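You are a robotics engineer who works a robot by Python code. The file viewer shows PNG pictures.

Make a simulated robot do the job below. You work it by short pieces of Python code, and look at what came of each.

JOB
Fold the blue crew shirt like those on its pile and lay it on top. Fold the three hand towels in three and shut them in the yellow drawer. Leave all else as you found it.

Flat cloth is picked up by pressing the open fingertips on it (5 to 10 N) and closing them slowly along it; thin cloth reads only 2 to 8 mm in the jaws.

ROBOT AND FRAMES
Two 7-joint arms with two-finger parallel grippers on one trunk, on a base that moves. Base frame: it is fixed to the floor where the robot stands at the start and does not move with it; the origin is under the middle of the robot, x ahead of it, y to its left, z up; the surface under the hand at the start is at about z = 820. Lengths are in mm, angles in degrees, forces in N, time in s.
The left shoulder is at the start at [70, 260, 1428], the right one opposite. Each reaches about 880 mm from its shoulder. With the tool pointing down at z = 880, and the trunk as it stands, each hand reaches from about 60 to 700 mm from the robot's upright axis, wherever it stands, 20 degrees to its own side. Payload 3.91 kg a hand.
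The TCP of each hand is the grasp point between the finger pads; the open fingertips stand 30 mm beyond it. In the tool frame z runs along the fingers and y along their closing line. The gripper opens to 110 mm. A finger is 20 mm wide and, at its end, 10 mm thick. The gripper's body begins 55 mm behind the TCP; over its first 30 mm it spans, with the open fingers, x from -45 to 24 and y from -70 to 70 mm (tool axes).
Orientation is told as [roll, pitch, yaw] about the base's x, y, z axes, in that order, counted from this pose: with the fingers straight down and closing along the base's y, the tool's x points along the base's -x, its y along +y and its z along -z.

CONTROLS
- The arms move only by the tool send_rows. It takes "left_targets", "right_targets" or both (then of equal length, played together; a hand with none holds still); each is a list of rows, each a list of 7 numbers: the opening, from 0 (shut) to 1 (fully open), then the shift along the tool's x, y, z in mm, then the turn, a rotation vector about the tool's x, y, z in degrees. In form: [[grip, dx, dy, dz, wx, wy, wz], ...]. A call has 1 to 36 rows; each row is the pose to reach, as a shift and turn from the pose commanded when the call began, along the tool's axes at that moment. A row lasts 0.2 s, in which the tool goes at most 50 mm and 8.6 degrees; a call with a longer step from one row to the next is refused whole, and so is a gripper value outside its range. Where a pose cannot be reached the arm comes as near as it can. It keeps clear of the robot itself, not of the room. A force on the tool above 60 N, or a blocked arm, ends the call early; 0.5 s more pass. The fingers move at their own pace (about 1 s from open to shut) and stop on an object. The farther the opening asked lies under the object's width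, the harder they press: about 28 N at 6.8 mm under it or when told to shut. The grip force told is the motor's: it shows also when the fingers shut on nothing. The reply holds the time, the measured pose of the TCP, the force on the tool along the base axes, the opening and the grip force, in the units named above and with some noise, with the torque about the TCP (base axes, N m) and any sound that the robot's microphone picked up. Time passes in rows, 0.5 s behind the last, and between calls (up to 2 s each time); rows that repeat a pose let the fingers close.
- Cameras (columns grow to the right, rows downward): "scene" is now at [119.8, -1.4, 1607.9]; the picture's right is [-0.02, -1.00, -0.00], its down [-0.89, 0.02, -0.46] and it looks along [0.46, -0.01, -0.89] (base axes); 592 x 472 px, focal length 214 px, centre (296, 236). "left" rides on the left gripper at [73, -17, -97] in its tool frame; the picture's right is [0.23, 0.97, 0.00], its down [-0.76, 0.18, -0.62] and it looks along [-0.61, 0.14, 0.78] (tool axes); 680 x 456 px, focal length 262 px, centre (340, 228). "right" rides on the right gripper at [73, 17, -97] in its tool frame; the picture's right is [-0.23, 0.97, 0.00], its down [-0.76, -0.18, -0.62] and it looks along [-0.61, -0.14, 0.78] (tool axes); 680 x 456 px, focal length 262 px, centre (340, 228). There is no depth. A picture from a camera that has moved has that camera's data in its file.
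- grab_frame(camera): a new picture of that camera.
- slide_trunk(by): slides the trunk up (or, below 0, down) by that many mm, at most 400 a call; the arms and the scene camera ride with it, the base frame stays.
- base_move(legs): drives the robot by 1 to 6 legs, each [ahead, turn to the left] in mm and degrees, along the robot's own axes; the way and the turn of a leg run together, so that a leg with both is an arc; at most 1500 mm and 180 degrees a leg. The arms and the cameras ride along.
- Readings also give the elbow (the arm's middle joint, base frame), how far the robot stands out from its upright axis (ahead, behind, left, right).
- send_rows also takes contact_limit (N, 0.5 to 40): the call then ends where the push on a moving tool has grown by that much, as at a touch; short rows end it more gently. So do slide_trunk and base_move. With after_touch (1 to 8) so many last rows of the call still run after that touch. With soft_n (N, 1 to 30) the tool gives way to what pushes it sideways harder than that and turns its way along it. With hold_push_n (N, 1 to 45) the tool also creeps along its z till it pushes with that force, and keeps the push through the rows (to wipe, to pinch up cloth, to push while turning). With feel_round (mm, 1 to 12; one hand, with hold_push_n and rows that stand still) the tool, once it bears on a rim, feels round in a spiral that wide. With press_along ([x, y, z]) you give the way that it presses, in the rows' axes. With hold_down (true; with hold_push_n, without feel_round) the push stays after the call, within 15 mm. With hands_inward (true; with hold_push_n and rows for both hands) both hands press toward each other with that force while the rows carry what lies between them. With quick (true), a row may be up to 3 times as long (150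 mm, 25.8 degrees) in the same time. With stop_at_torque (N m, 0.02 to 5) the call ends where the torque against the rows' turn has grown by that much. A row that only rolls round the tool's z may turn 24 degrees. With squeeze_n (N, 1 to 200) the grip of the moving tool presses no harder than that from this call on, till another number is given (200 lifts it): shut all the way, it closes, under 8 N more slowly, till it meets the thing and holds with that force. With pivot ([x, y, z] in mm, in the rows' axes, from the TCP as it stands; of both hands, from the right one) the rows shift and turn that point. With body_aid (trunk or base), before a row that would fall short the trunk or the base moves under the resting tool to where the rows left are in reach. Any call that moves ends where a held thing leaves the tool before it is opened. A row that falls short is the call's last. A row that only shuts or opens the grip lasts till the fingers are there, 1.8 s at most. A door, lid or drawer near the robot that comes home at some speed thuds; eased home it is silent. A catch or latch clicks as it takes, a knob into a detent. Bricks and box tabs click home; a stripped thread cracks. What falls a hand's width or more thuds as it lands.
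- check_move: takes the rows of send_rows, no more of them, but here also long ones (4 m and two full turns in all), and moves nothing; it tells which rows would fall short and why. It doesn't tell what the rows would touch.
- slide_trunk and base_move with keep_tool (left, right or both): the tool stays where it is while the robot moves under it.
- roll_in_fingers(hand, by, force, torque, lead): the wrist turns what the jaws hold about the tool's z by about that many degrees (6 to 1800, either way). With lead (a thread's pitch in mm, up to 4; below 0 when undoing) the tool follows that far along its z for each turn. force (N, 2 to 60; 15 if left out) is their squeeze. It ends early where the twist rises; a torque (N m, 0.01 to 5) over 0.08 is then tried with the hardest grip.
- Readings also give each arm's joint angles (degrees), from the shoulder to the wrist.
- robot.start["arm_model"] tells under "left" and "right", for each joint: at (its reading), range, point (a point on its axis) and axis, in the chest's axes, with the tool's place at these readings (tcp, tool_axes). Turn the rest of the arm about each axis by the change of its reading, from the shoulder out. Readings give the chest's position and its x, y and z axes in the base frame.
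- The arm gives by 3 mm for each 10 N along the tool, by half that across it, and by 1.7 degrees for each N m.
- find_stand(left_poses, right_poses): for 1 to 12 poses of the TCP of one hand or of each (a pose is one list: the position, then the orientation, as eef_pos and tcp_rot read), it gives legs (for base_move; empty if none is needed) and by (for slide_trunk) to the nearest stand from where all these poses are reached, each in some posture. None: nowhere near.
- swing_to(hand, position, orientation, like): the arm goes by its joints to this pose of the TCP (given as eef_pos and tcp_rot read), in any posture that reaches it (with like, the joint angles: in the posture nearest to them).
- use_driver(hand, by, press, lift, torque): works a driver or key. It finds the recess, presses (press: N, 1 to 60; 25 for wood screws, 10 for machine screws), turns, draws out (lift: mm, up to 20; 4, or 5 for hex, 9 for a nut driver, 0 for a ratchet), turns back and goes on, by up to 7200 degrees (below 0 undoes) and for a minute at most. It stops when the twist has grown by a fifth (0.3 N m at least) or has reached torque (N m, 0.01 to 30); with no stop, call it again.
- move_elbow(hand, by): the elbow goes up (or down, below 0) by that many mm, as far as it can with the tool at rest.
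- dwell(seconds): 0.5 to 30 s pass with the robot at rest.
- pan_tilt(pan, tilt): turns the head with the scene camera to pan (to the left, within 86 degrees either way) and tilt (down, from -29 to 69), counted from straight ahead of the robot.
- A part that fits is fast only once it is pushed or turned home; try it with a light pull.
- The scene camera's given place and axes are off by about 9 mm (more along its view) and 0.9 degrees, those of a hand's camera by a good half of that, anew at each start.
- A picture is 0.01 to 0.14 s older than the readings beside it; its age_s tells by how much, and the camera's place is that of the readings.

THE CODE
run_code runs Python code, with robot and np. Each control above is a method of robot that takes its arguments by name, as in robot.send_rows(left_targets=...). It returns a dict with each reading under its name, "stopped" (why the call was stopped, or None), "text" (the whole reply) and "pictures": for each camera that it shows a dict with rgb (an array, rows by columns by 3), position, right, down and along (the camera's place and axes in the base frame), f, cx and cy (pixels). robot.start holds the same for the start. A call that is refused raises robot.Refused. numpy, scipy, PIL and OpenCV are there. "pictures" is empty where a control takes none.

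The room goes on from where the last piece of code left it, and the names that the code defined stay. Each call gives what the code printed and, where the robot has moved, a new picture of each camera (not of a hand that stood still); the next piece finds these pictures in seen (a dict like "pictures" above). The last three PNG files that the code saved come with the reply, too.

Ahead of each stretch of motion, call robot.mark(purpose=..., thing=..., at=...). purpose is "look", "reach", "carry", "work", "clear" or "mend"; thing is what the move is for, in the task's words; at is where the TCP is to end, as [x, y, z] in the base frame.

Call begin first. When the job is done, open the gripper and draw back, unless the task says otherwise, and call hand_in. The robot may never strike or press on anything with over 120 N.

Request:
begin()

```text
The code runs in /workdir/runs/start0.
time: 0.0
left_eef_pos: [555.9, 195.6, 982.8]
left_tcp_rot: [0.0, 0.0, 0.0]
left_ft_force: [0.0, 0.0, 0.0]
left_torque: [0.0, 0.0, 0.0]
left_finger_gap: 110.0
left_grip_force: 0.1
left_joint angles: [25.2, -6.8, 3.0, 83.7, -22.1, -110.1, 21.0]
left_elbow: [258.0, 217.0, 1101.0]
right_eef_pos: [554.0, -235.1, 1035.1]
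right_tcp_rot: [0.0, 0.0, 0.0]
right_ft_force: [0.0, 0.0, 0.0]
right_torque: [0.0, 0.0, 0.0]
right_finger_gap: 110.0
right_grip_force: 0.1
right_joint angles: [83.9, 27.2, -106.3, 84.1, -70.5, -3.5, 147.1]
right_elbow: [417.0, -407.0, 1382.0]
trunk travel left (down, up): [-938.0, 2.0]
robot x, y, heading: [3.6, -0.3, -0.1]
stands out: [620.0, 280.0, 320.0, 480.0]
chest position: [0.3, -0.1, 1428.2]
chest axes: [[1.0, 0.0, -0.0002], [0.0, 1.0, 0.0001], [0.0002, -0.0001, 1.0]]
head pan, tilt: [-1.1, 62.6]
at 0 s; pictures: scene, right, left
```

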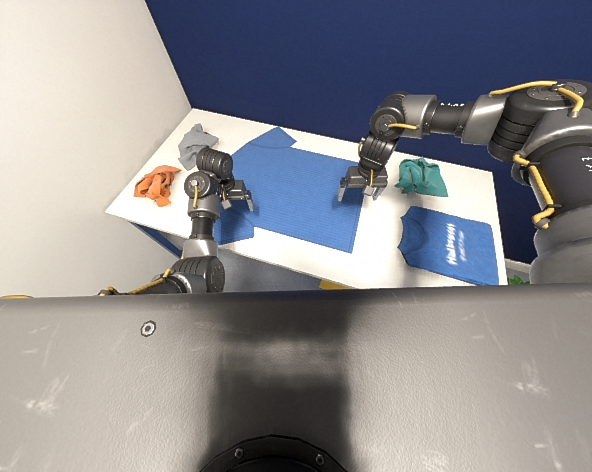

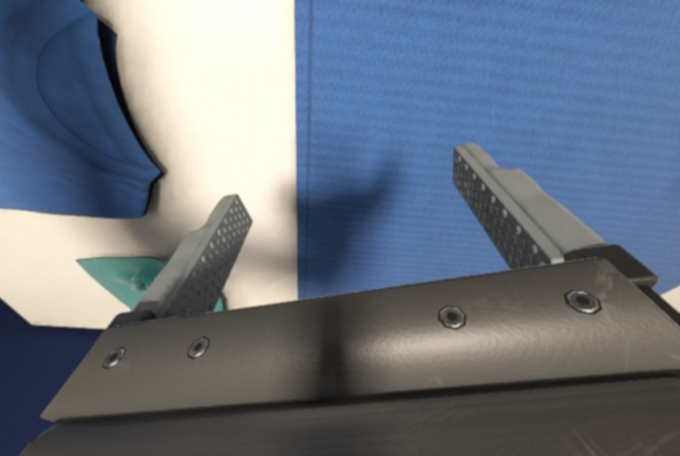

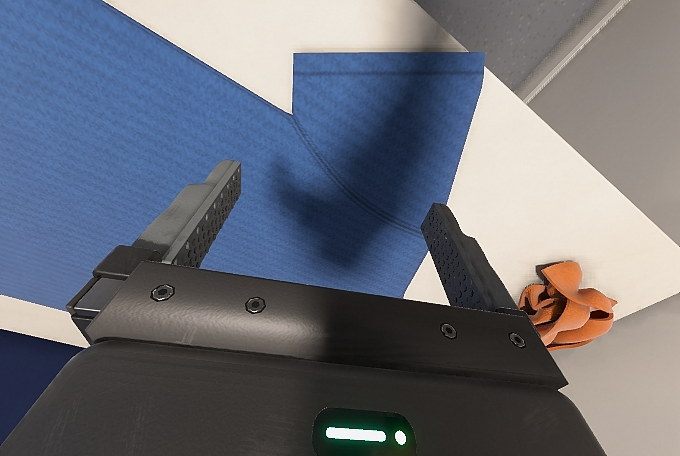

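```python
import numpy as np, json
from PIL import Image
print(robot.start.keys())
P=robot.start['pictures']
for k,v in P.items():
    print(k,{a:(b if a!='rgb' else b.shape) for a,b in v.items()})
print(robot.start['arm_model'])
def save(p,name,box=None,s=3):
    im=Image.fromarray(p['rgb'] if isinstance(p,dict) else p)
    if box: im=im.crop(box)
    im=im.resize((int(im.width*s),int(im.height*s)),Image.LANCZOS); im.save(name)
save(P['scene'],'a.png',(90,80,530,310),3.5)
```

```text
dict_keys(['stopped', 'text', 'time', 'left_eef_pos', 'left_tcp_rot', 'left_ft_force', 'left_torque', 'left_finger_gap', 'left_grip_force', 'left_joint angles', 'left_elbow', 'right_eef_pos', 'right_tcp_rot', 'right_ft_force', 'right_torque', 'right_finger_gap', 'right_grip_force', 'right_joint angles', 'right_elbow', 'trunk travel left (down, up)', 'robot x, y, heading', 'stands out', 'chest position', 'chest axes', 'head pan, tilt', 'pictures', 'arm_model'])
scene {'position': array([ 1.1980e+02, -1.4000e+00,  1.6079e+03]), 'right': array([-1.900e-02, -9.998e-01, -1.000e-04]), 'down': array([-0.8874,  0.0169, -0.4606]), 'along': array([ 0.4605, -0.0087, -0.8876]), 'f': 213.9, 'cx': 296.0, 'cy': 236.0, 'age_s': 0.113, 'rgb': (472, 592, 3)}
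right {'position': array([ 481.7, -218.2, 1132. ]), 'right': array([ 0.2261,  0.9741, -0.0019]), 'down': array([ 0.7631, -0.1759,  0.6219]), 'along': array([ 0.6055, -0.142 , -0.7831]), 'f': 261.6, 'cx': 340.0, 'cy': 228.0, 'age_s': 0.115, 'rgb': (456, 680, 3)}
left {'position': array([ 483. ,  179.5, 1079.6]), 'right': array([-2.274e-01,  9.738e-01, -6.000e-04]), 'down': array([0.7625, 0.1785, 0.6219]), 'along': array([ 0.6057,  0.1409, -0.7831]), 'f': 261.6, 'cx': 340.0, 'cy': 228.0, 'age_s': 0.108, 'rgb': (456, 680, 3)}
{'left': {'at': [25.2, -6.82, 2.96, 83.74, -22.06, -110.15, 21.03], 'range': [[-66.0, 170.0], [-23.0, 147.0], [-147.0, 147.0], [2.0, 144.0], [-84.0, 84.0], [-115.0, 115.0], [-172.0, 172.0]], 'point': [[69.7, 187.9, 0.1], [69.7, 260.2, 0.1], [117.7, 246.8, -101.9], [257.8, 216.9, -326.9], [487.6, 221.8, -281.9], [555.5, 195.7, -255.2], [555.5, 195.7, -310.2]], 'axis': [[0.0, -1.0, 0.0001], [0.9048, 0.0, 0.4259], [-0.4229, 0.1188, 0.8984], [-0.0038, -0.9916, 0.1294], [-0.3215, 0.1237, 0.9388], [-0.3592, -0.9333, 0.0], [-0.0001, 0.0, 1.0]], 'slides': [False, False, False, False, False, False, False], 'tcp': [555.5, 195.7, -445.2], 'tool_axes': [[-1.0, 0.0003, -0.0001], [0.0003, 1.0, 0.0], [0.0001, 0.0, -1.0]]}, 'right': {'at': [83.87, 27.23, -106.32, 84.13, -70.47, -3.49, 147.05], 'range': [[-66.0, 170.0], [-23.0, 147.0], [-147.0, 147.0], [2.0, 144.0], [-84.0, 84.0], [-115.0, 115.0], [-172.0, 172.0]], 'point': [[69.7, -187.7, 0.1], [69.7, -260.1, 0.1], [170.1, -312.0, -10.7], [416.9, -406.7, -45.9], [557.7, -237.4, -125.4], [553.7, -234.9, -202.7], [553.7, -234.9, -257.7]], 'axis': [[0.0, -1.0, 0.0001], [-0.1067, -0.0001, -0.9943], [0.8841, -0.4575, -0.0948], [0.2302, 0.2499, 0.9405], [0.8379, -0.5424, -0.061], [0.5434, 0.8395, -0.0006], [-0.0004, -0.0004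, -1.0]], 'slides': [False, False, False, False, False, False, False], 'tcp': [553.7, -234.9, -392.7], 'tool_axes': [[-1.0, -0.0006, 0.0004], [-0.0006, 1.0, -0.0004], [-0.0004, -0.0004, -1.0]]}}
at 0 s; pictures: a.png
```

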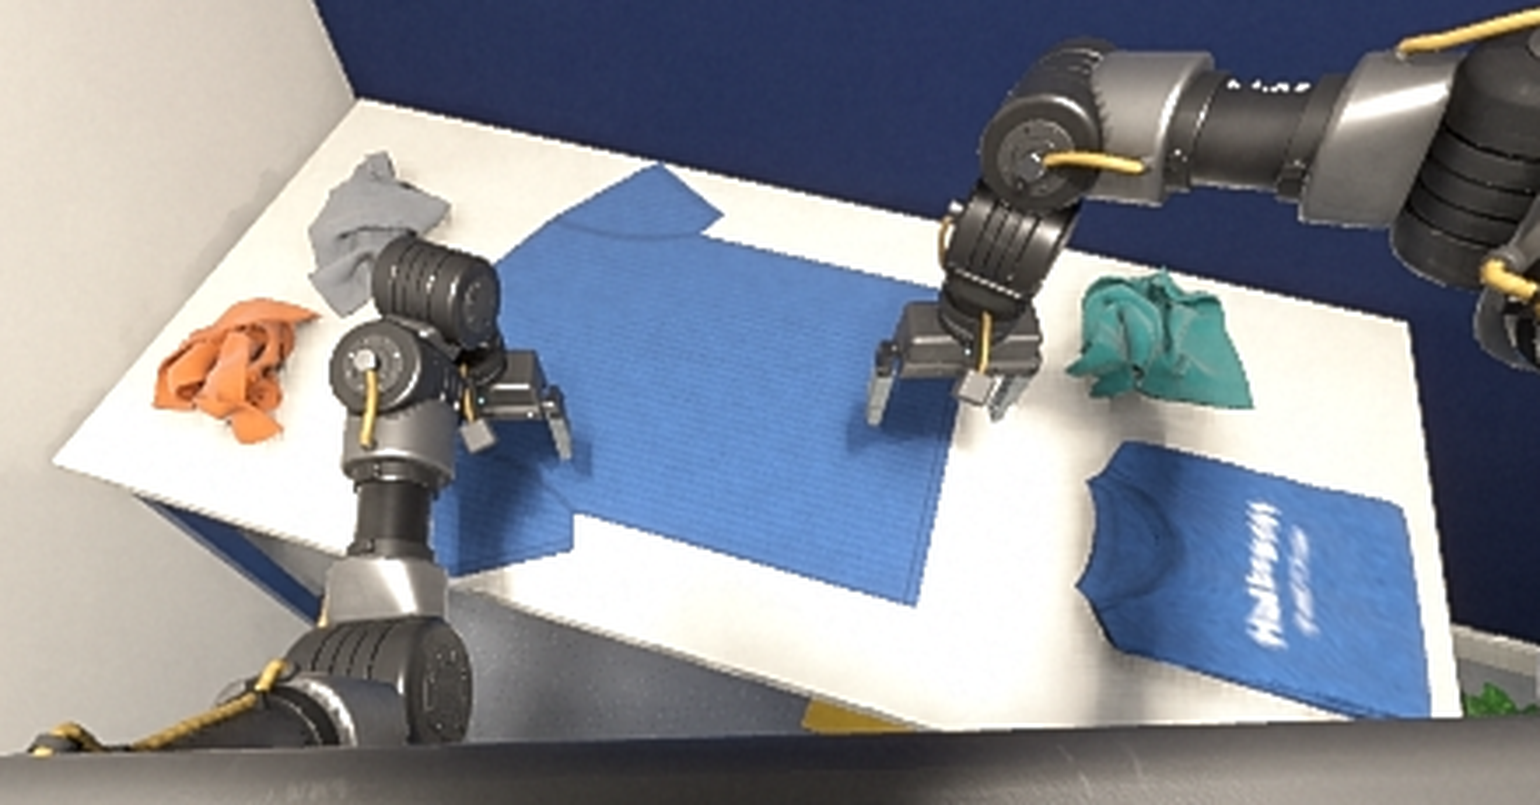

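```python
import cv2
from PIL import ImageDraw
def ray(p,u,v):
    d=p['along']+p['right']*(u-p['cx'])/p['f']+p['down']*(v-p['cy'])/p['f']
    return d
def px2w(p,u,v,z=820):
    d=ray(p,u,v); t=(z-p['position'][2])/d[2]; return p['position']+t*d
def w2px(p,X):
    X=np.asarray(X,float)-p['position']
    zc=X@p['along']
    return np.stack([p['cx']+p['f']*(X@p['right'])/zc,p['cy']+p['f']*(X@p['down'])/zc],-1),zc
def topview(p,name,xr=(0,1300),yr=(-1000,1100),z=820,s=0.7,grid=100,ang=0,org=(0,0)):
    # image up = +x', image left = +y'
    H=int((xr[1]-xr[0])*s);W=int((yr[1]-yr[0])*s)
    r,c=np.mgrid[0:H,0:W]
    xx=xr[1]-r/s; yy=yr[1]-c/s
    a=np.radians(ang)
    X=np.stack([org[0]+xx*np.cos(a)-yy*np.sin(a),org[1]+xx*np.sin(a)+yy*np.cos(a),np.full_like(xx,z)],-1)
    uv,zc=w2px(p,X)
    uv[zc<=0]=-10
    out=cv2.remap(p['rgb'],uv[...,0].astype(np.float32),uv[...,1].astype(np.float32),cv2.INTER_CUBIC)
    raw=out.copy()
    im=Image.fromarray(out); d=ImageDraw.Draw(im,'RGBA')
    if grid:
        for x in range(int(np.ceil(xr[0]/grid))*grid,int(xr[1])+1,grid):
            rr=(xr[1]-x)*s; d.line([(0,rr),(W,rr)],fill=(255,0,0,70)); d.text((2,rr),str(x),fill=(255,0,0,255))
        for y in range(int(np.ceil(yr[0]/grid))*grid,int(yr[1])+1,grid):
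            cc=(yr[1]-y)*s; d.line([(cc,0),(cc,H)],fill=(255,0,0,70)); d.text((cc+2,2),str(y),fill=(255,0,0,255))
    if name: im.save(name)
    return raw
S0=P['scene']
topview(S0,'a.png')
for n,(u,v) in dict(c1=(55,462),c2=(358,98),c3=(1410,322),fe=(930,730),re=(1462,715),hemnear=(916,605),pitnear=(574,514),slnear=(573,549),pitfar=(705,235),slf1=(724,214),slf2=(661,163),shf=(555,218)).items():
    print(n,px2w(S0,90+u/3.5,80+v/3.5).round())
topview(P['left'],'b.png',xr=(200,1100),yr=(-200,900),s=1)
topview(P['right'],'c.png',xr=(200,1100),yr=(-900,200),s=1)
```

```text
c1 [664. 827. 820.]
c2 [1408.  599.  820.]
c3 [ 864. -983.  820.]
fe [ 306. -225.  820.]
re [ 312. -792.  820.]
hemnear [ 449. -230.  820.]
pitnear [576. 168. 820.]
slnear [528. 166. 820.]
pitfar [1059.    5.  820.]
slf1 [1104.  -25.  820.]
slf2 [1227.   74.  820.]
shf [1100.  235.  820.]
at 0 s; pictures: a.png, b.png, c.png
```

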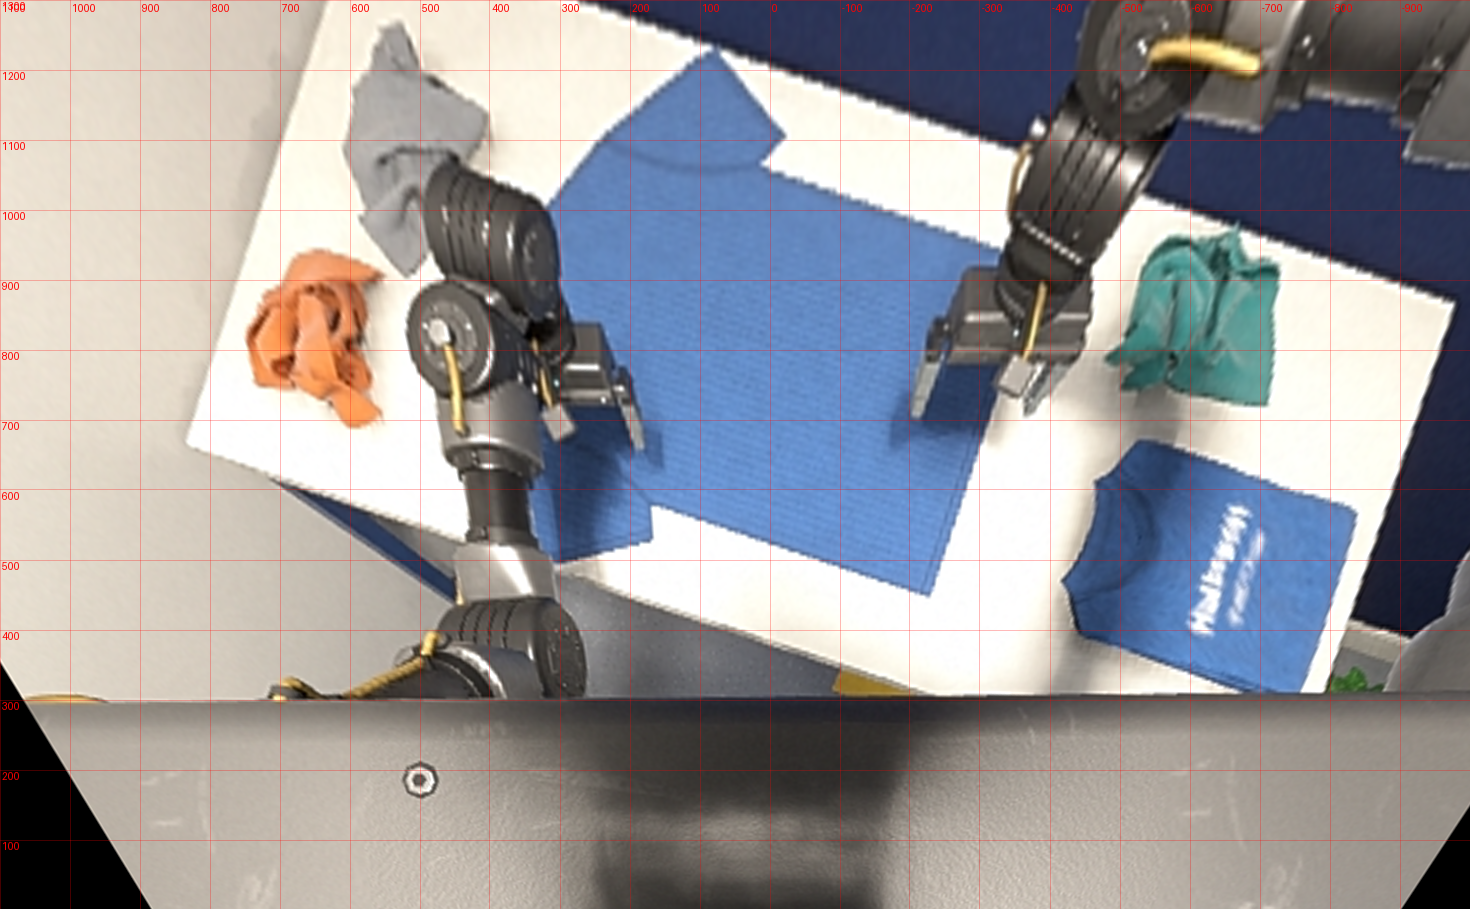

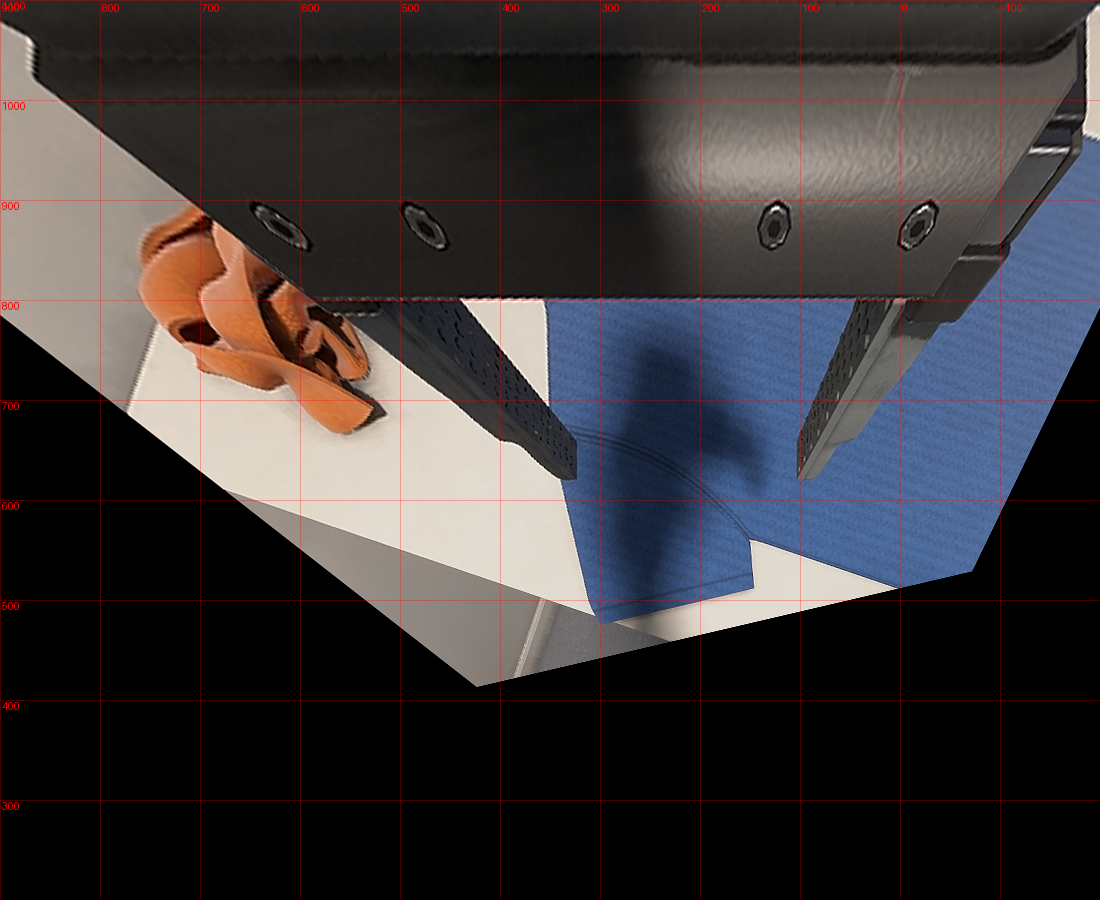

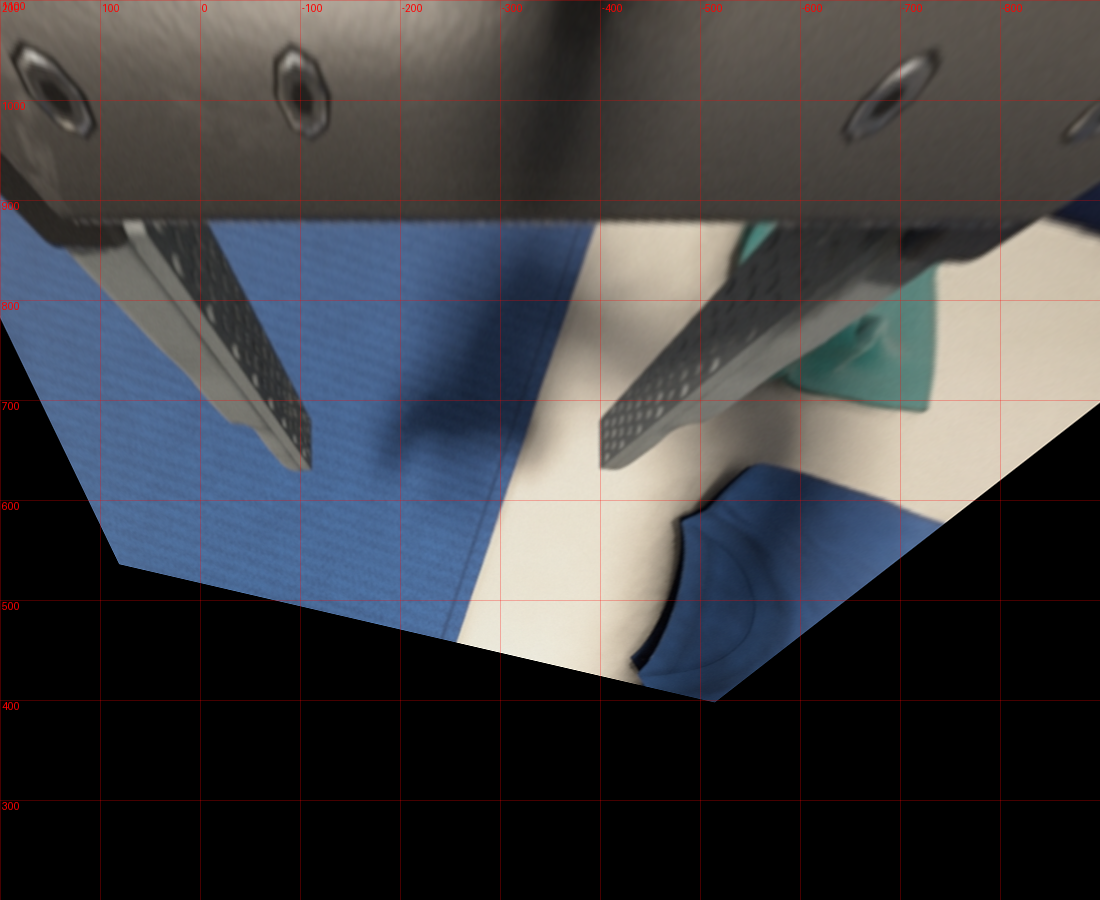

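```python
import time
HIST=[]
def keep(r,tag=''):
    HIST.append((tag,r)); return r
keep(robot.start,'start')
robot.mark(purpose='look',thing='yellow drawer and the floor round the robot',at=[554,-235,1035])
r=keep(robot.pan_tilt(pan=-75,tilt=45),'panR'); print(r['text']); print(r['pictures'].keys())
g=keep(robot.grab_frame(camera='scene'),'panRg'); save(g['pictures']['scene'],'a.png',s=2)
r=keep(robot.pan_tilt(pan=75,tilt=45),'panL')
g=keep(robot.grab_frame(camera='scene'),'panLg'); save(g['pictures']['scene'],'b.png',s=2)
```

```text
time: 1.9
left_eef_pos: [555.9, 195.6, 982.8]
left_tcp_rot: [0.0, 0.0, 0.0]
left_ft_force: [0.0, 0.0, -0.1]
left_torque: [0.0, 0.0, 0.0]
left_finger_gap: 110.0
left_grip_force: 0.1
left_joint angles: [25.2, -6.8, 3.0, 83.7, -22.1, -110.1, 21.0]
left_elbow: [258.0, 217.0, 1101.0]
right_eef_pos: [554.1, -235.0, 1035.1]
right_tcp_rot: [0.0, 0.0, 0.0]
right_ft_force: [0.1, -0.1, 0.0]
right_torque: [0.01, 0.01, 0.0]
right_finger_gap: 110.0
right_grip_force: 0.1
right_joint angles: [83.9, 27.2, -106.3, 84.1, -70.5, -3.5, 147.0]
right_elbow: [417.0, -407.0, 1382.0]
trunk travel left (down, up): [-938.0, 2.0]
robot x, y, heading: [3.6, -0.3, -0.1]
stands out: [620.0, 280.0, 320.0, 480.0]
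chest position: [0.3, -0.1, 1428.2]
chest axes: [[1.0, 0.0, -0.0002], [0.0, 1.0, 0.0001], [0.0002, -0.0001, 1.0]]
head pan, tilt: [-74.9, 45.0]
dict_keys([])
at 5 s; pictures: scene, a.png, b.png
```

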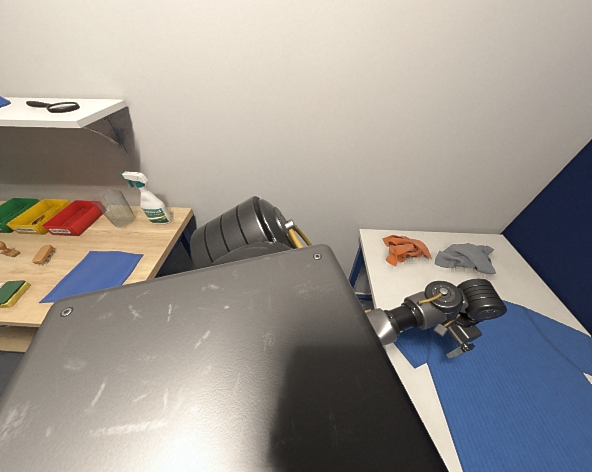

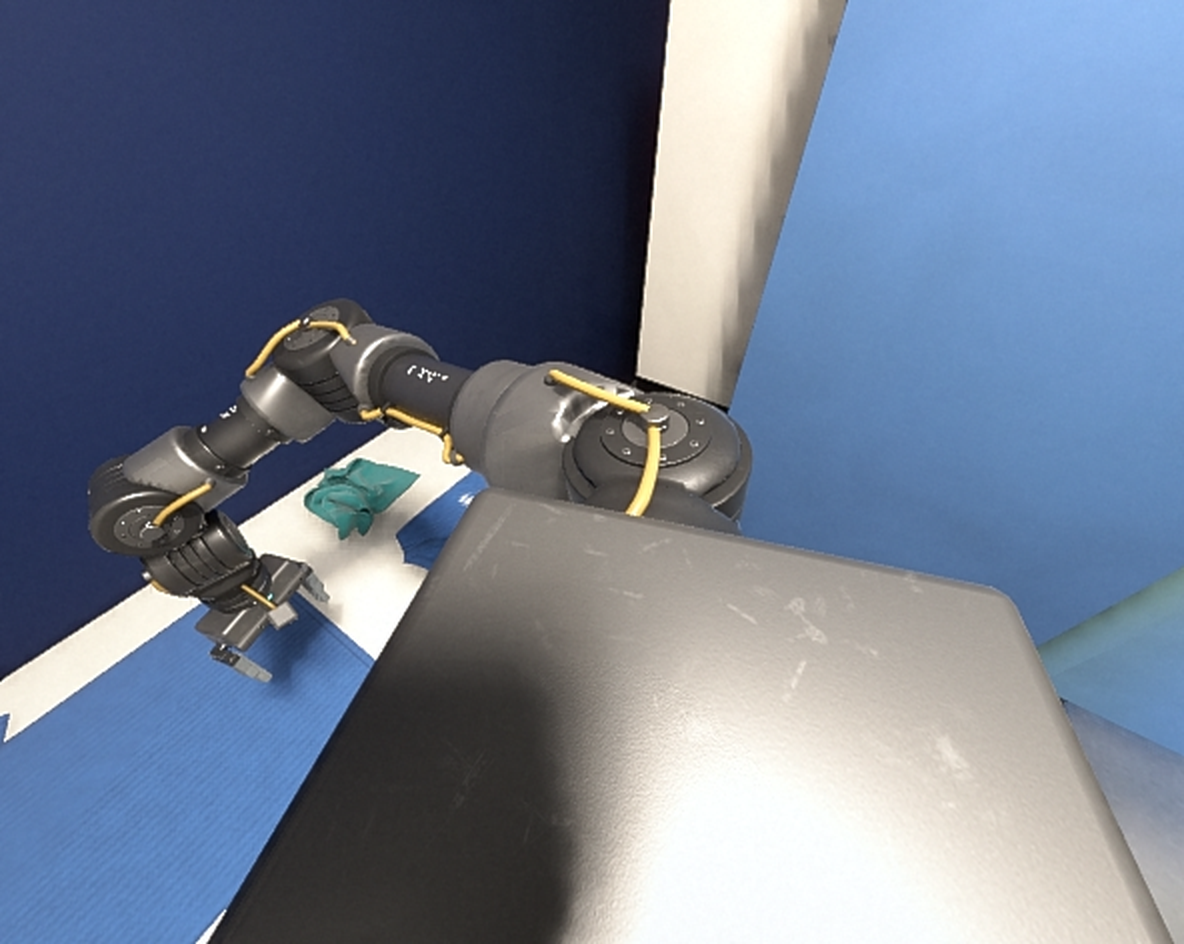

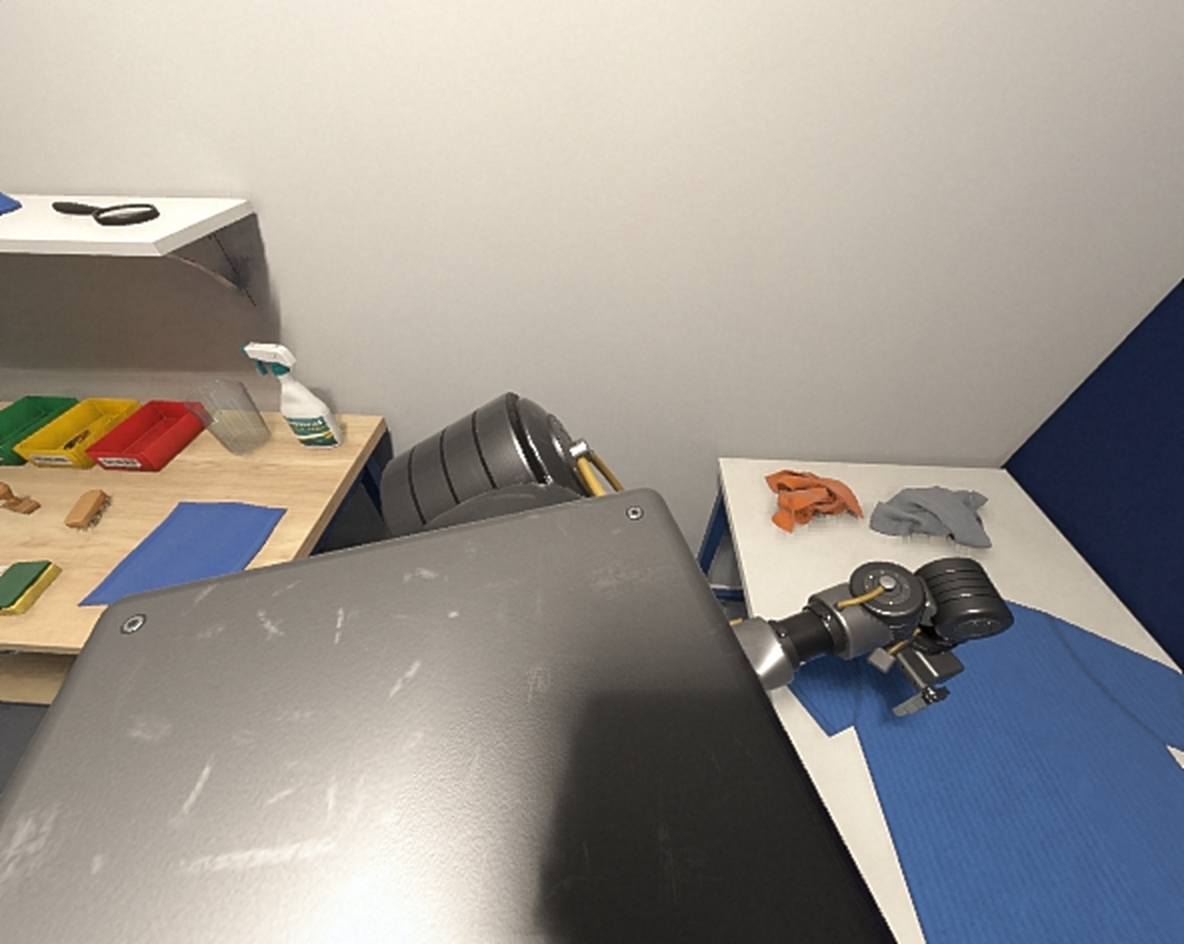

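```python
ANG=-18.8
ca,sa=np.cos(np.radians(ANG)),np.sin(np.radians(ANG))
RT=np.array([[ca,-sa,0],[sa,ca,0],[0,0,1]])  # table->base
def t2b(p): return RT@np.asarray(p,float)
def b2t(p): return RT.T@np.asarray(p,float)
SL=HIST[-1][1]['pictures']['scene']; SR=HIST[2][1]['pictures']['scene']
print({a:b for a,b in SL.items() if a!='rgb'}); print({a:b for a,b in SR.items() if a!='rgb'})
topview(SL,'a.png',xr=(-1200,1300),yr=(-300,1300),s=0.5,ang=ANG)
topview(SR,'b.png',xr=(-1500,1300),yr=(-2500,300),s=0.35,ang=ANG,z=0,grid=200)
topview(S0,'c.png',xr=(200,1250),yr=(-800,1100),s=0.8,ang=ANG)
```

```text
{'position': array([  73.8,   87.2, 1632.7]), 'right': array([ 9.656e-01, -2.599e-01, -2.000e-04]), 'down': array([-0.1838, -0.6824, -0.7075]), 'along': array([ 0.1837,  0.6832, -0.7067]), 'f': 213.9, 'cx': 296.0, 'cy': 236.0, 'age_s': 0.102}
{'position': array([  73.8,  -87.3, 1632.6]), 'right': array([-9.657e-01, -2.598e-01,  2.000e-04]), 'down': array([-0.1838,  0.6826, -0.7073]), 'along': array([ 0.1837, -0.683 , -0.7069]), 'f': 213.9, 'cx': 296.0, 'cy': 236.0, 'age_s': 0.111}
at 5 s; pictures: a.png, b.png, c.png
```

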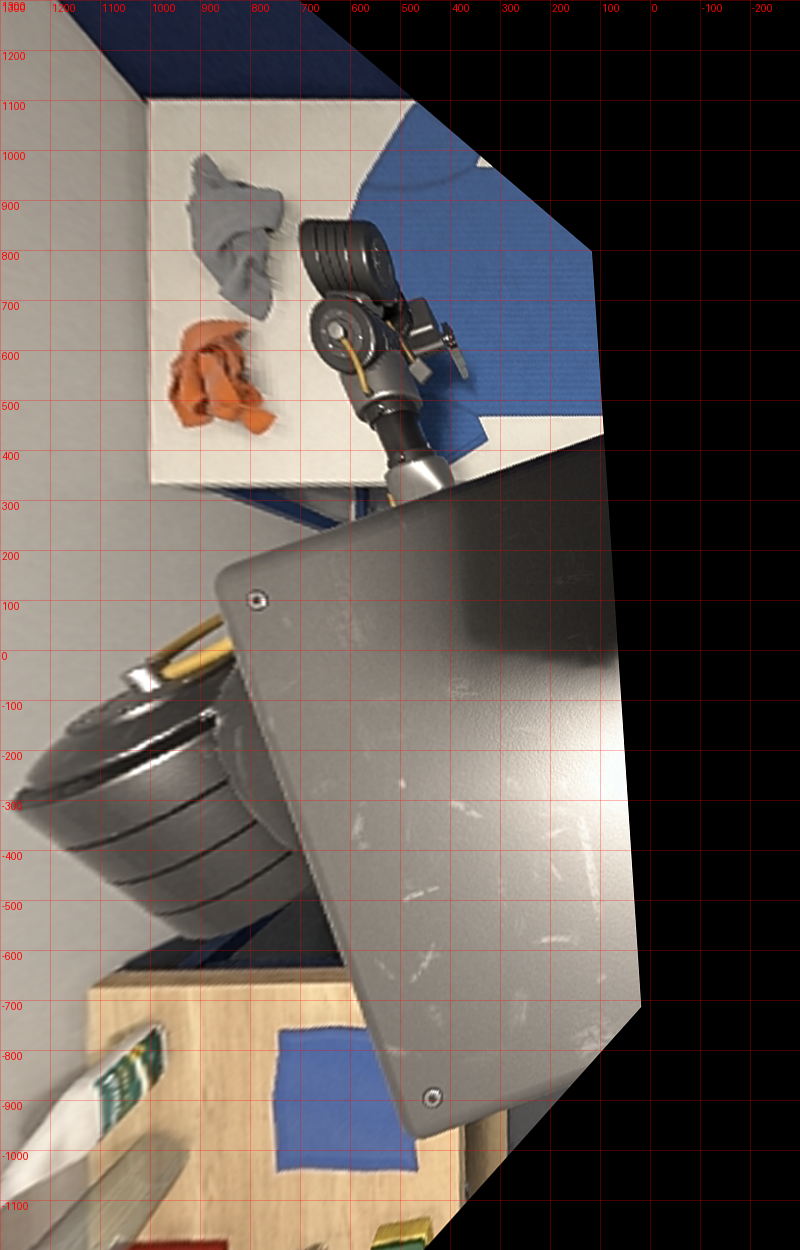

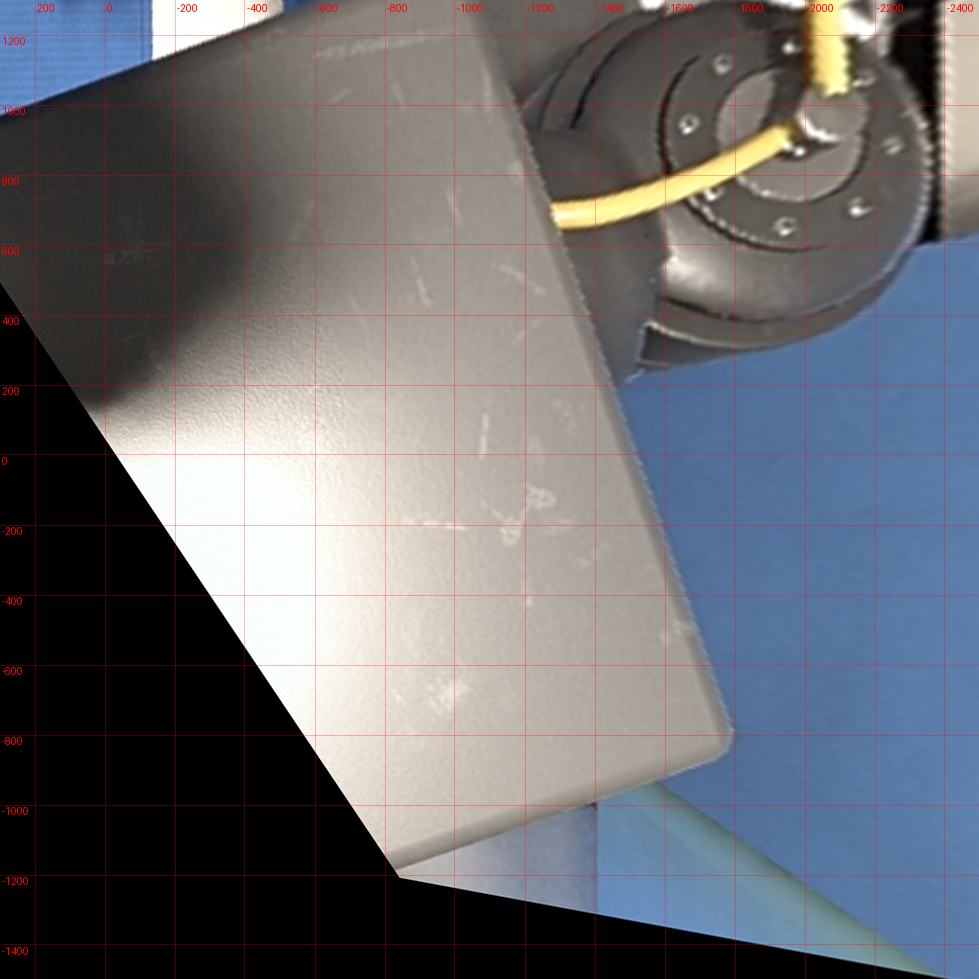

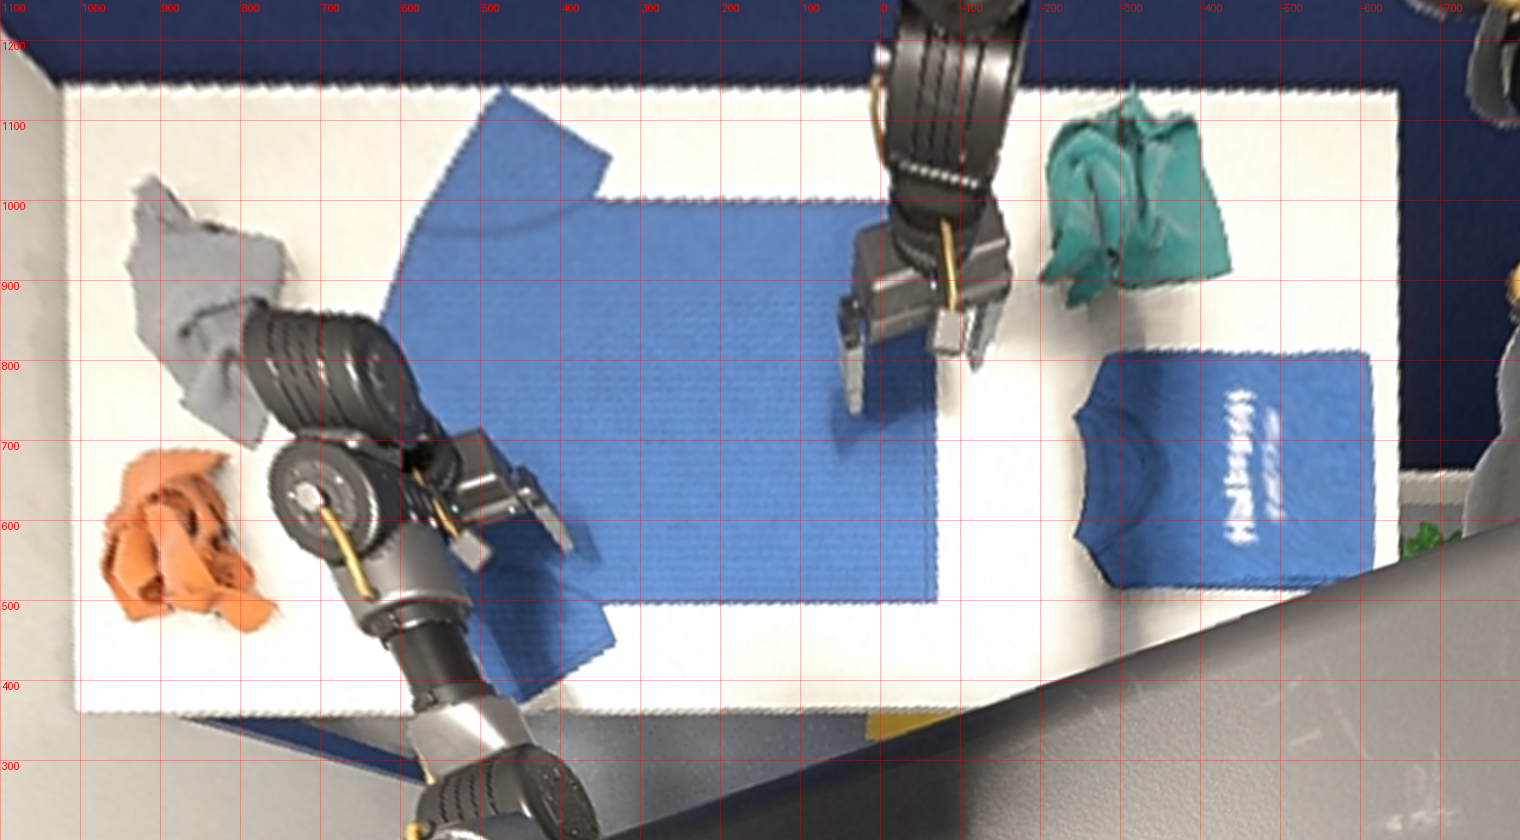

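```python
robot.mark(purpose='look',thing='yellow drawer and room under the table',at=[270,-340,1035])
r=keep(robot.pan_tilt(pan=0,tilt=55),'pan0')
t=time.time()
r=keep(robot.base_move(legs=[[-330,-18.7]]),'back'); print(r['text'],time.time()-t)
g=keep(robot.grab_frame(camera='scene'),'backg'); save(g['pictures']['scene'],'a.png',(60,60,540,340),s=3)
```

```text
time: 9.3
left_eef_pos: [261.4, 59.7, 982.8]
left_tcp_rot: [0.0, 0.0, -18.8]
left_ft_force: [0.6, -0.2, -0.6]
left_torque: [0.02, 0.08, 0.0]
left_finger_gap: 110.0
left_grip_force: 0.1
left_joint angles: [25.2, -6.8, 3.0, 83.8, -22.0, -110.2, 21.0]
left_elbow: [-14.0, 176.0, 1101.0]
right_eef_pos: [120.7, -347.3, 1034.7]
right_tcp_rot: [0.0, 0.1, -18.8]
right_ft_force: [0.0, 0.0, -0.1]
right_torque: [0.02, -0.01, 0.01]
right_finger_gap: 110.0
right_grip_force: 0.1
right_joint angles: [83.8, 27.2, -106.3, 84.1, -70.5, -3.5, 147.0]
right_elbow: [-65.0, -466.1, 1382.0]
trunk travel left (down, up): [-938.0, 2.0]
robot x, y, heading: [-326.9, 55.1, -18.9]
stands out: [620.0, 280.0, 320.0, 480.0]
chest position: [-327.4, 53.6, 1428.2]
chest axes: [[0.9466, -0.3223, -0.0007], [0.3223, 0.9466, -0.0001], [0.0007, -0.0002, 1.0]]
head pan, tilt: [0.0, 55.0] 1.694753646850586
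at 9 s; pictures: scene, right, left, a.png
```

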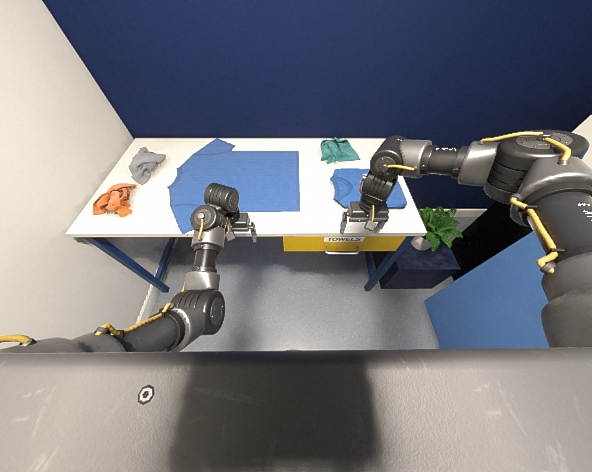

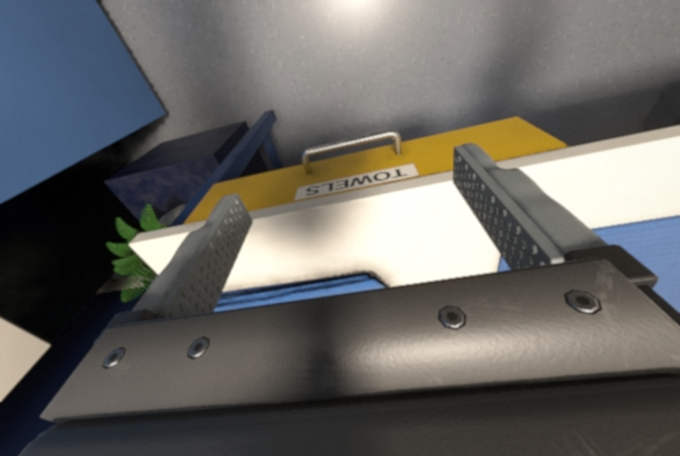

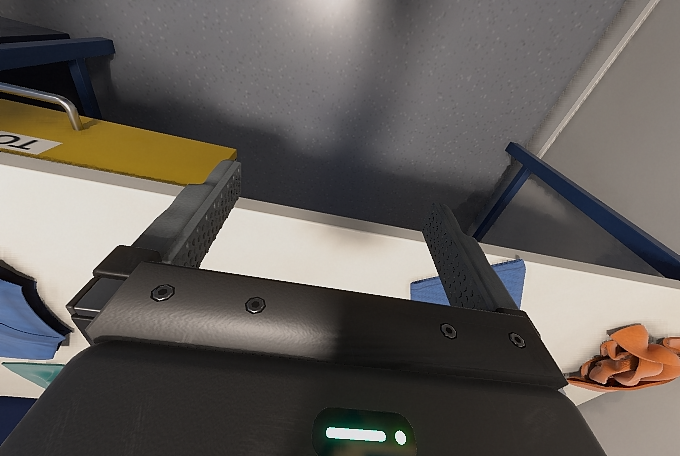

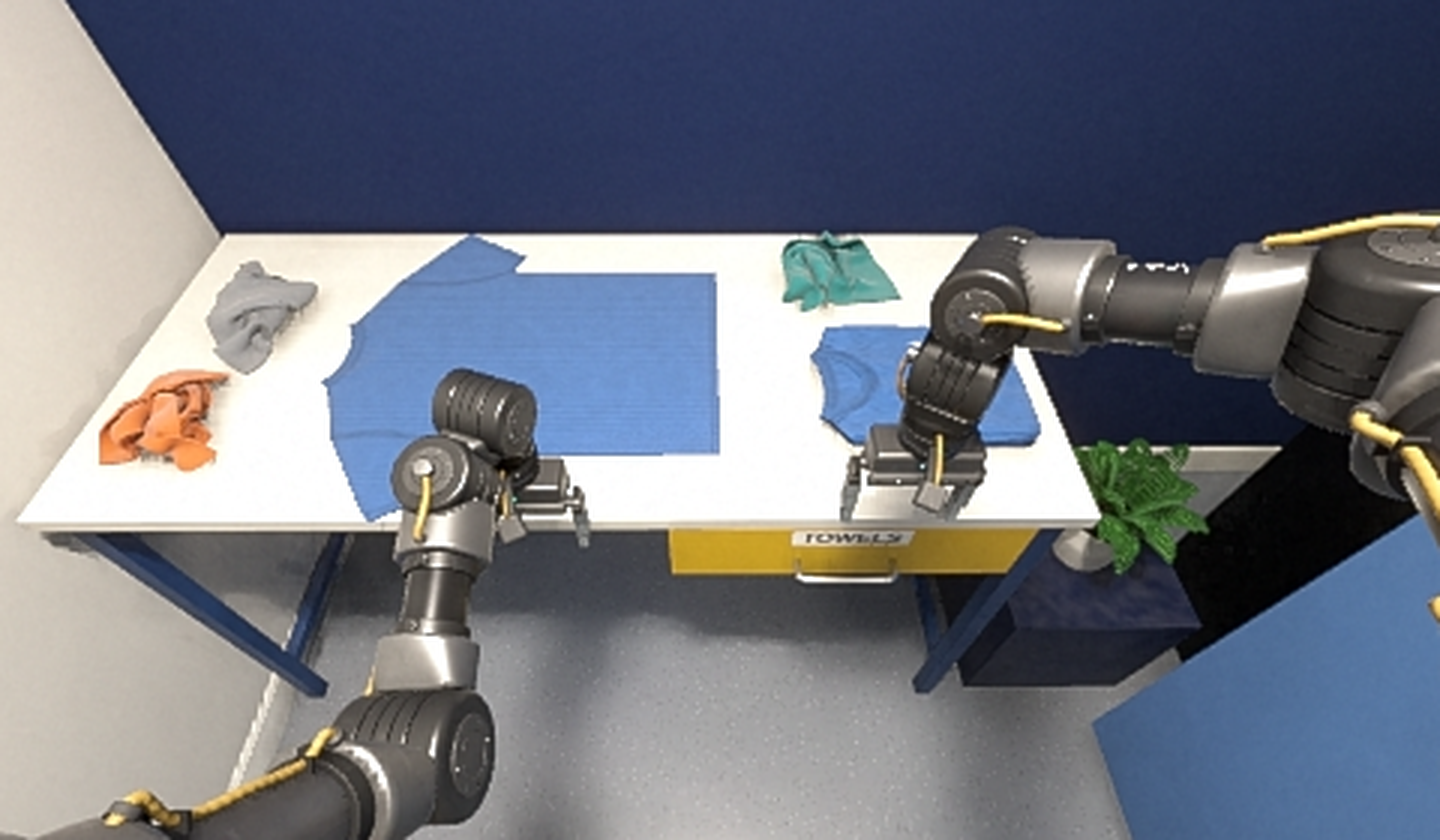

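```python
S1=HIST[-1][1]['pictures']['scene']; L0=P['left']; R0=P['right']; L1=seen['left']; R1=seen['right']
V=dict(S0=S0,SL=SL,SR=SR,S1=S1,L0=L0,R0=R0,L1=L1,R1=R1)
OBS={
'FL':dict(S0=(105.2,211.5),SL=(359.7,229),S1=(65.5,233.3)),
'BL':dict(S0=(191.8,107.5),SL=(501,233.5),S1=(134.3,138)),
'hemN':dict(S0=(351.3,252.5),S1=(299.3,210.6)),
'pitF':dict(S0=(291,146.7),S1=(231.3,150.6),SL=(583.5,373)),
'slF':dict(S0=(296.5,140.7),S1=(235,145.3)),
'tipF':dict(S0=(278.5,126.2),S1=(217.3,138)),
'pitN':dict(S0=(253.6,226.5),L0=(293,114),SL=(428.6,363.1)),
'slN':dict(S0=(253.3,236.5),L0=(293.5,53),SL=(416,367.6),L1=(410,281)),
'tipN':dict(L0=(484,52),L1=(525,260),S1=(182.6,233.6)),
'teal':dict(S0=(447.5,196.3),S1=(360.3,159.3),SR=(209.5,237),R0=(76,259)),
'FR':dict(S1=(427,233.3),R1=(129,240)),
'drBL':dict(S1=(283.5,251),R1=(517,116),L1=(237,149)),
'drBR':dict(S1=(395,250.5),R1=(215,182)),
'neckP':dict(S0=(397.3,246.5),R0=(117,35),S1=(333,198.5)),
'neckP2':dict(S0=(400.5,216.5),R0=(162,172),S1=(330,177.5),SR=(197.5,268)),
}
def montage(OBS,name,R=10,s=7,V=V):
    tiles=[]
    for k,o in OBS.items():
        for vn,(u,v) in o.items():
            im=V[vn]['rgb']
            M=np.array([[s,0,-(u-R)*s],[0,s,-(v-R)*s]],np.float32)
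            t=cv2.warpAffine(im,M,(2*R*s,2*R*s),flags=cv2.INTER_CUBIC)
            t=Image.fromarray(t); d=ImageDraw.Draw(t)
            c=R*s; d.ellipse([c-2,c-2,c+2,c+2],outline=(255,0,0)); d.text((2,2),k+' '+vn,fill=(255,0,0))
            tiles.append(t)
    n=10; w=2*R*s
    out=Image.new('RGB',(n*w,((len(tiles)+n-1)//n)*w))
    for i,t in enumerate(tiles): out.paste(t,((i%n)*w,(i//n)*w))
    out.save(name)
montage(OBS,'a.png')
```

```text
at 9 s; pictures: a.png
```

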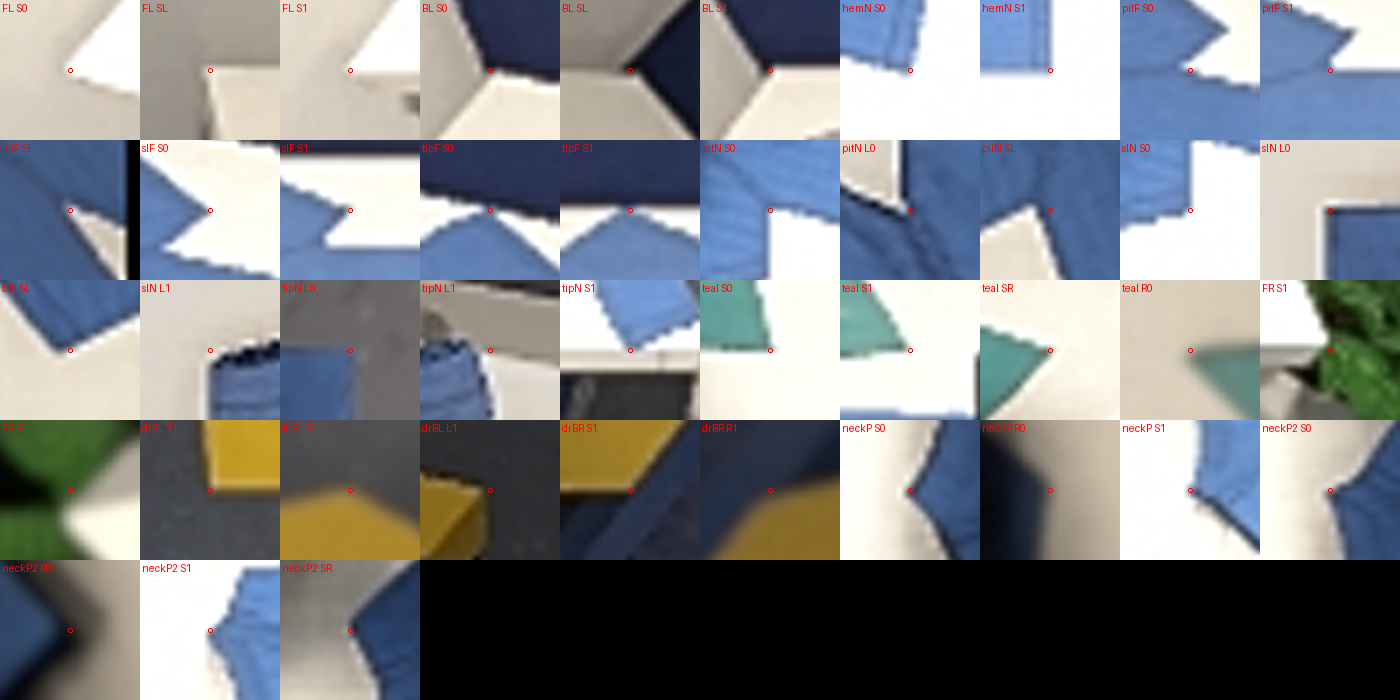

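```python
from scipy.spatial.transform import Rotation as Rot
from scipy.optimize import least_squares
R_DOWN=np.diag([-1.,1,-1])
def rpy2R(rpy): return Rot.from_euler('xyz',rpy,degrees=True).as_matrix()@R_DOWN
def R2rpy(R): return Rot.from_matrix(R@R_DOWN.T).as_euler('xyz',degrees=True)
def pose(r,h): return np.array(r[h+'_eef_pos'],float),rpy2R(r[h+'_tcp_rot'])
def upd(k,vn,du,dv): u,v=OBS[k][vn]; OBS[k][vn]=(u+du,v+dv)
upd('FL','S0',-1,0.5);upd('FL','SL',-0.7,-0.7);upd('FL','S1',-0.5,0.3);upd('BL','S0',0,0.4);upd('BL','SL',0,0)
upd('hemN','S0',0,0.3);upd('hemN','S1',0.2,0.5);upd('pitF','S0',-1.3,0);upd('pitF','S1',0,0);upd('pitF','SL',-0.5,-0.8)
upd('slF','S0',-0.3,0);upd('slF','S1',0,-0.3);upd('pitN','S0',-0.3,0);upd('pitN','L0',-1,0);upd('pitN','SL',-2,-1)
upd('slN','S0',0,0.5);upd('slN','L0',-0.3,-0.5);upd('slN','SL',-0.7,0.3);upd('slN','L1',0,2.5);upd('tipN','L0',0.3,-0.3);upd('tipN','L1',-2,-0.5)
upd('teal','S0',0.2,0);upd('teal','S1',-0.3,0);upd('teal','R0',-0.5,0.3);upd('FR','S1',-0.3,-0.8);upd('FR','R1',-1.3,3.5)
upd('drBL','R1',0,-0.3);upd('drBL','L1',-1,-0.3);upd('drBR','R1',-1.5,1.5)
del OBS['neckP']['R0']; upd('neckP2','R0',-2,0.5)
rs=robot.start; r1=HIST[-2][1]
FT={}
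for h,vs in (('left',('L0','S0','SL')),('right',('R0','S0','SR'))):
    p,R=pose(rs,h)
    for sx in (-10,10):
        for sy in (-55,55):
            X=p+R@np.array([sx,sy,30]); FT[f'{h[0]}{sx},{sy}']={vn:tuple(w2px(V[vn],X)[0]) for vn in vs}
montage(FT,'a.png')
print(FT)
```

```text
{'l-10,-55': {'L0': (np.float64(237.0950080747851), np.float64(186.97088417161592)), 'S0': (np.float64(255.05774651289863), np.float64(211.02596969089996)), 'SL': (np.float64(458.50419180179995), np.float64(360.7199566710064))}, 'l-10,55': {'L0': (np.float64(422.7493604868374), np.float64(223.1553830685098)), 'S0': (np.float64(225.02923429248256), np.float64(211.5022514914266)), 'SL': (np.float64(431.6511625684021), np.float64(323.4621740614452))}, 'l10,-55': {'L0': (np.float64(236.66416666540317), np.float64(152.96079954758608)), 'S0': (np.float64(254.6767870197918), np.float64(215.61903363281118)), 'SL': (np.float64(452.65056004461076), np.float64(362.7814640299445))}, 'l10,55': {'L0': (np.float64(437.6203259400761), np.float64(195.69463528466844)), 'S0': (np.float64(224.29117676061233), np.float64(216.10663998808195)), 'SL': (np.float64(426.3002289447585), np.float64(325.09381671939303))}, 'r-10,-55': {'R0': (np.float64(256.00092662151235), np.float64(222.30785016281735)), 'S0': (np.float64(376.7806304331237), np.float64(201.0050783139511)), 'SR': (np.float64(162.07843117767888), np.float64(304.5165179468282))}, 'r-10,55': {'R0': (np.float64(441.8078627606645), np.float64(186.48944162165435)), 'S0': (np.float64(345.14485038987914), np.float64(201.4964066013967)), 'SR': (np.float64(134.98623764427876), np.float64(340.04100539605673))}, 'r10,-55': {'R0': (np.float64(241.06496680692624), np.float64(194.73653328974203)), 'S0': (np.float64(377.906664546144), np.float64(205.7451368477331)), 'SR':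 (np.float64(167.52257712782583), np.float64(306.06936155003643))}, 'r10,55': {'R0': (np.float64(442.18707786535185), np.float64(152.35392795568663)), 'S0': (np.float64(345.87428600384726), np.float64(206.2488450012308)), 'SR': (np.float64(140.95197840812088), np.float64(342.0104448563027))}}
at 9 s; pictures: a.png
```

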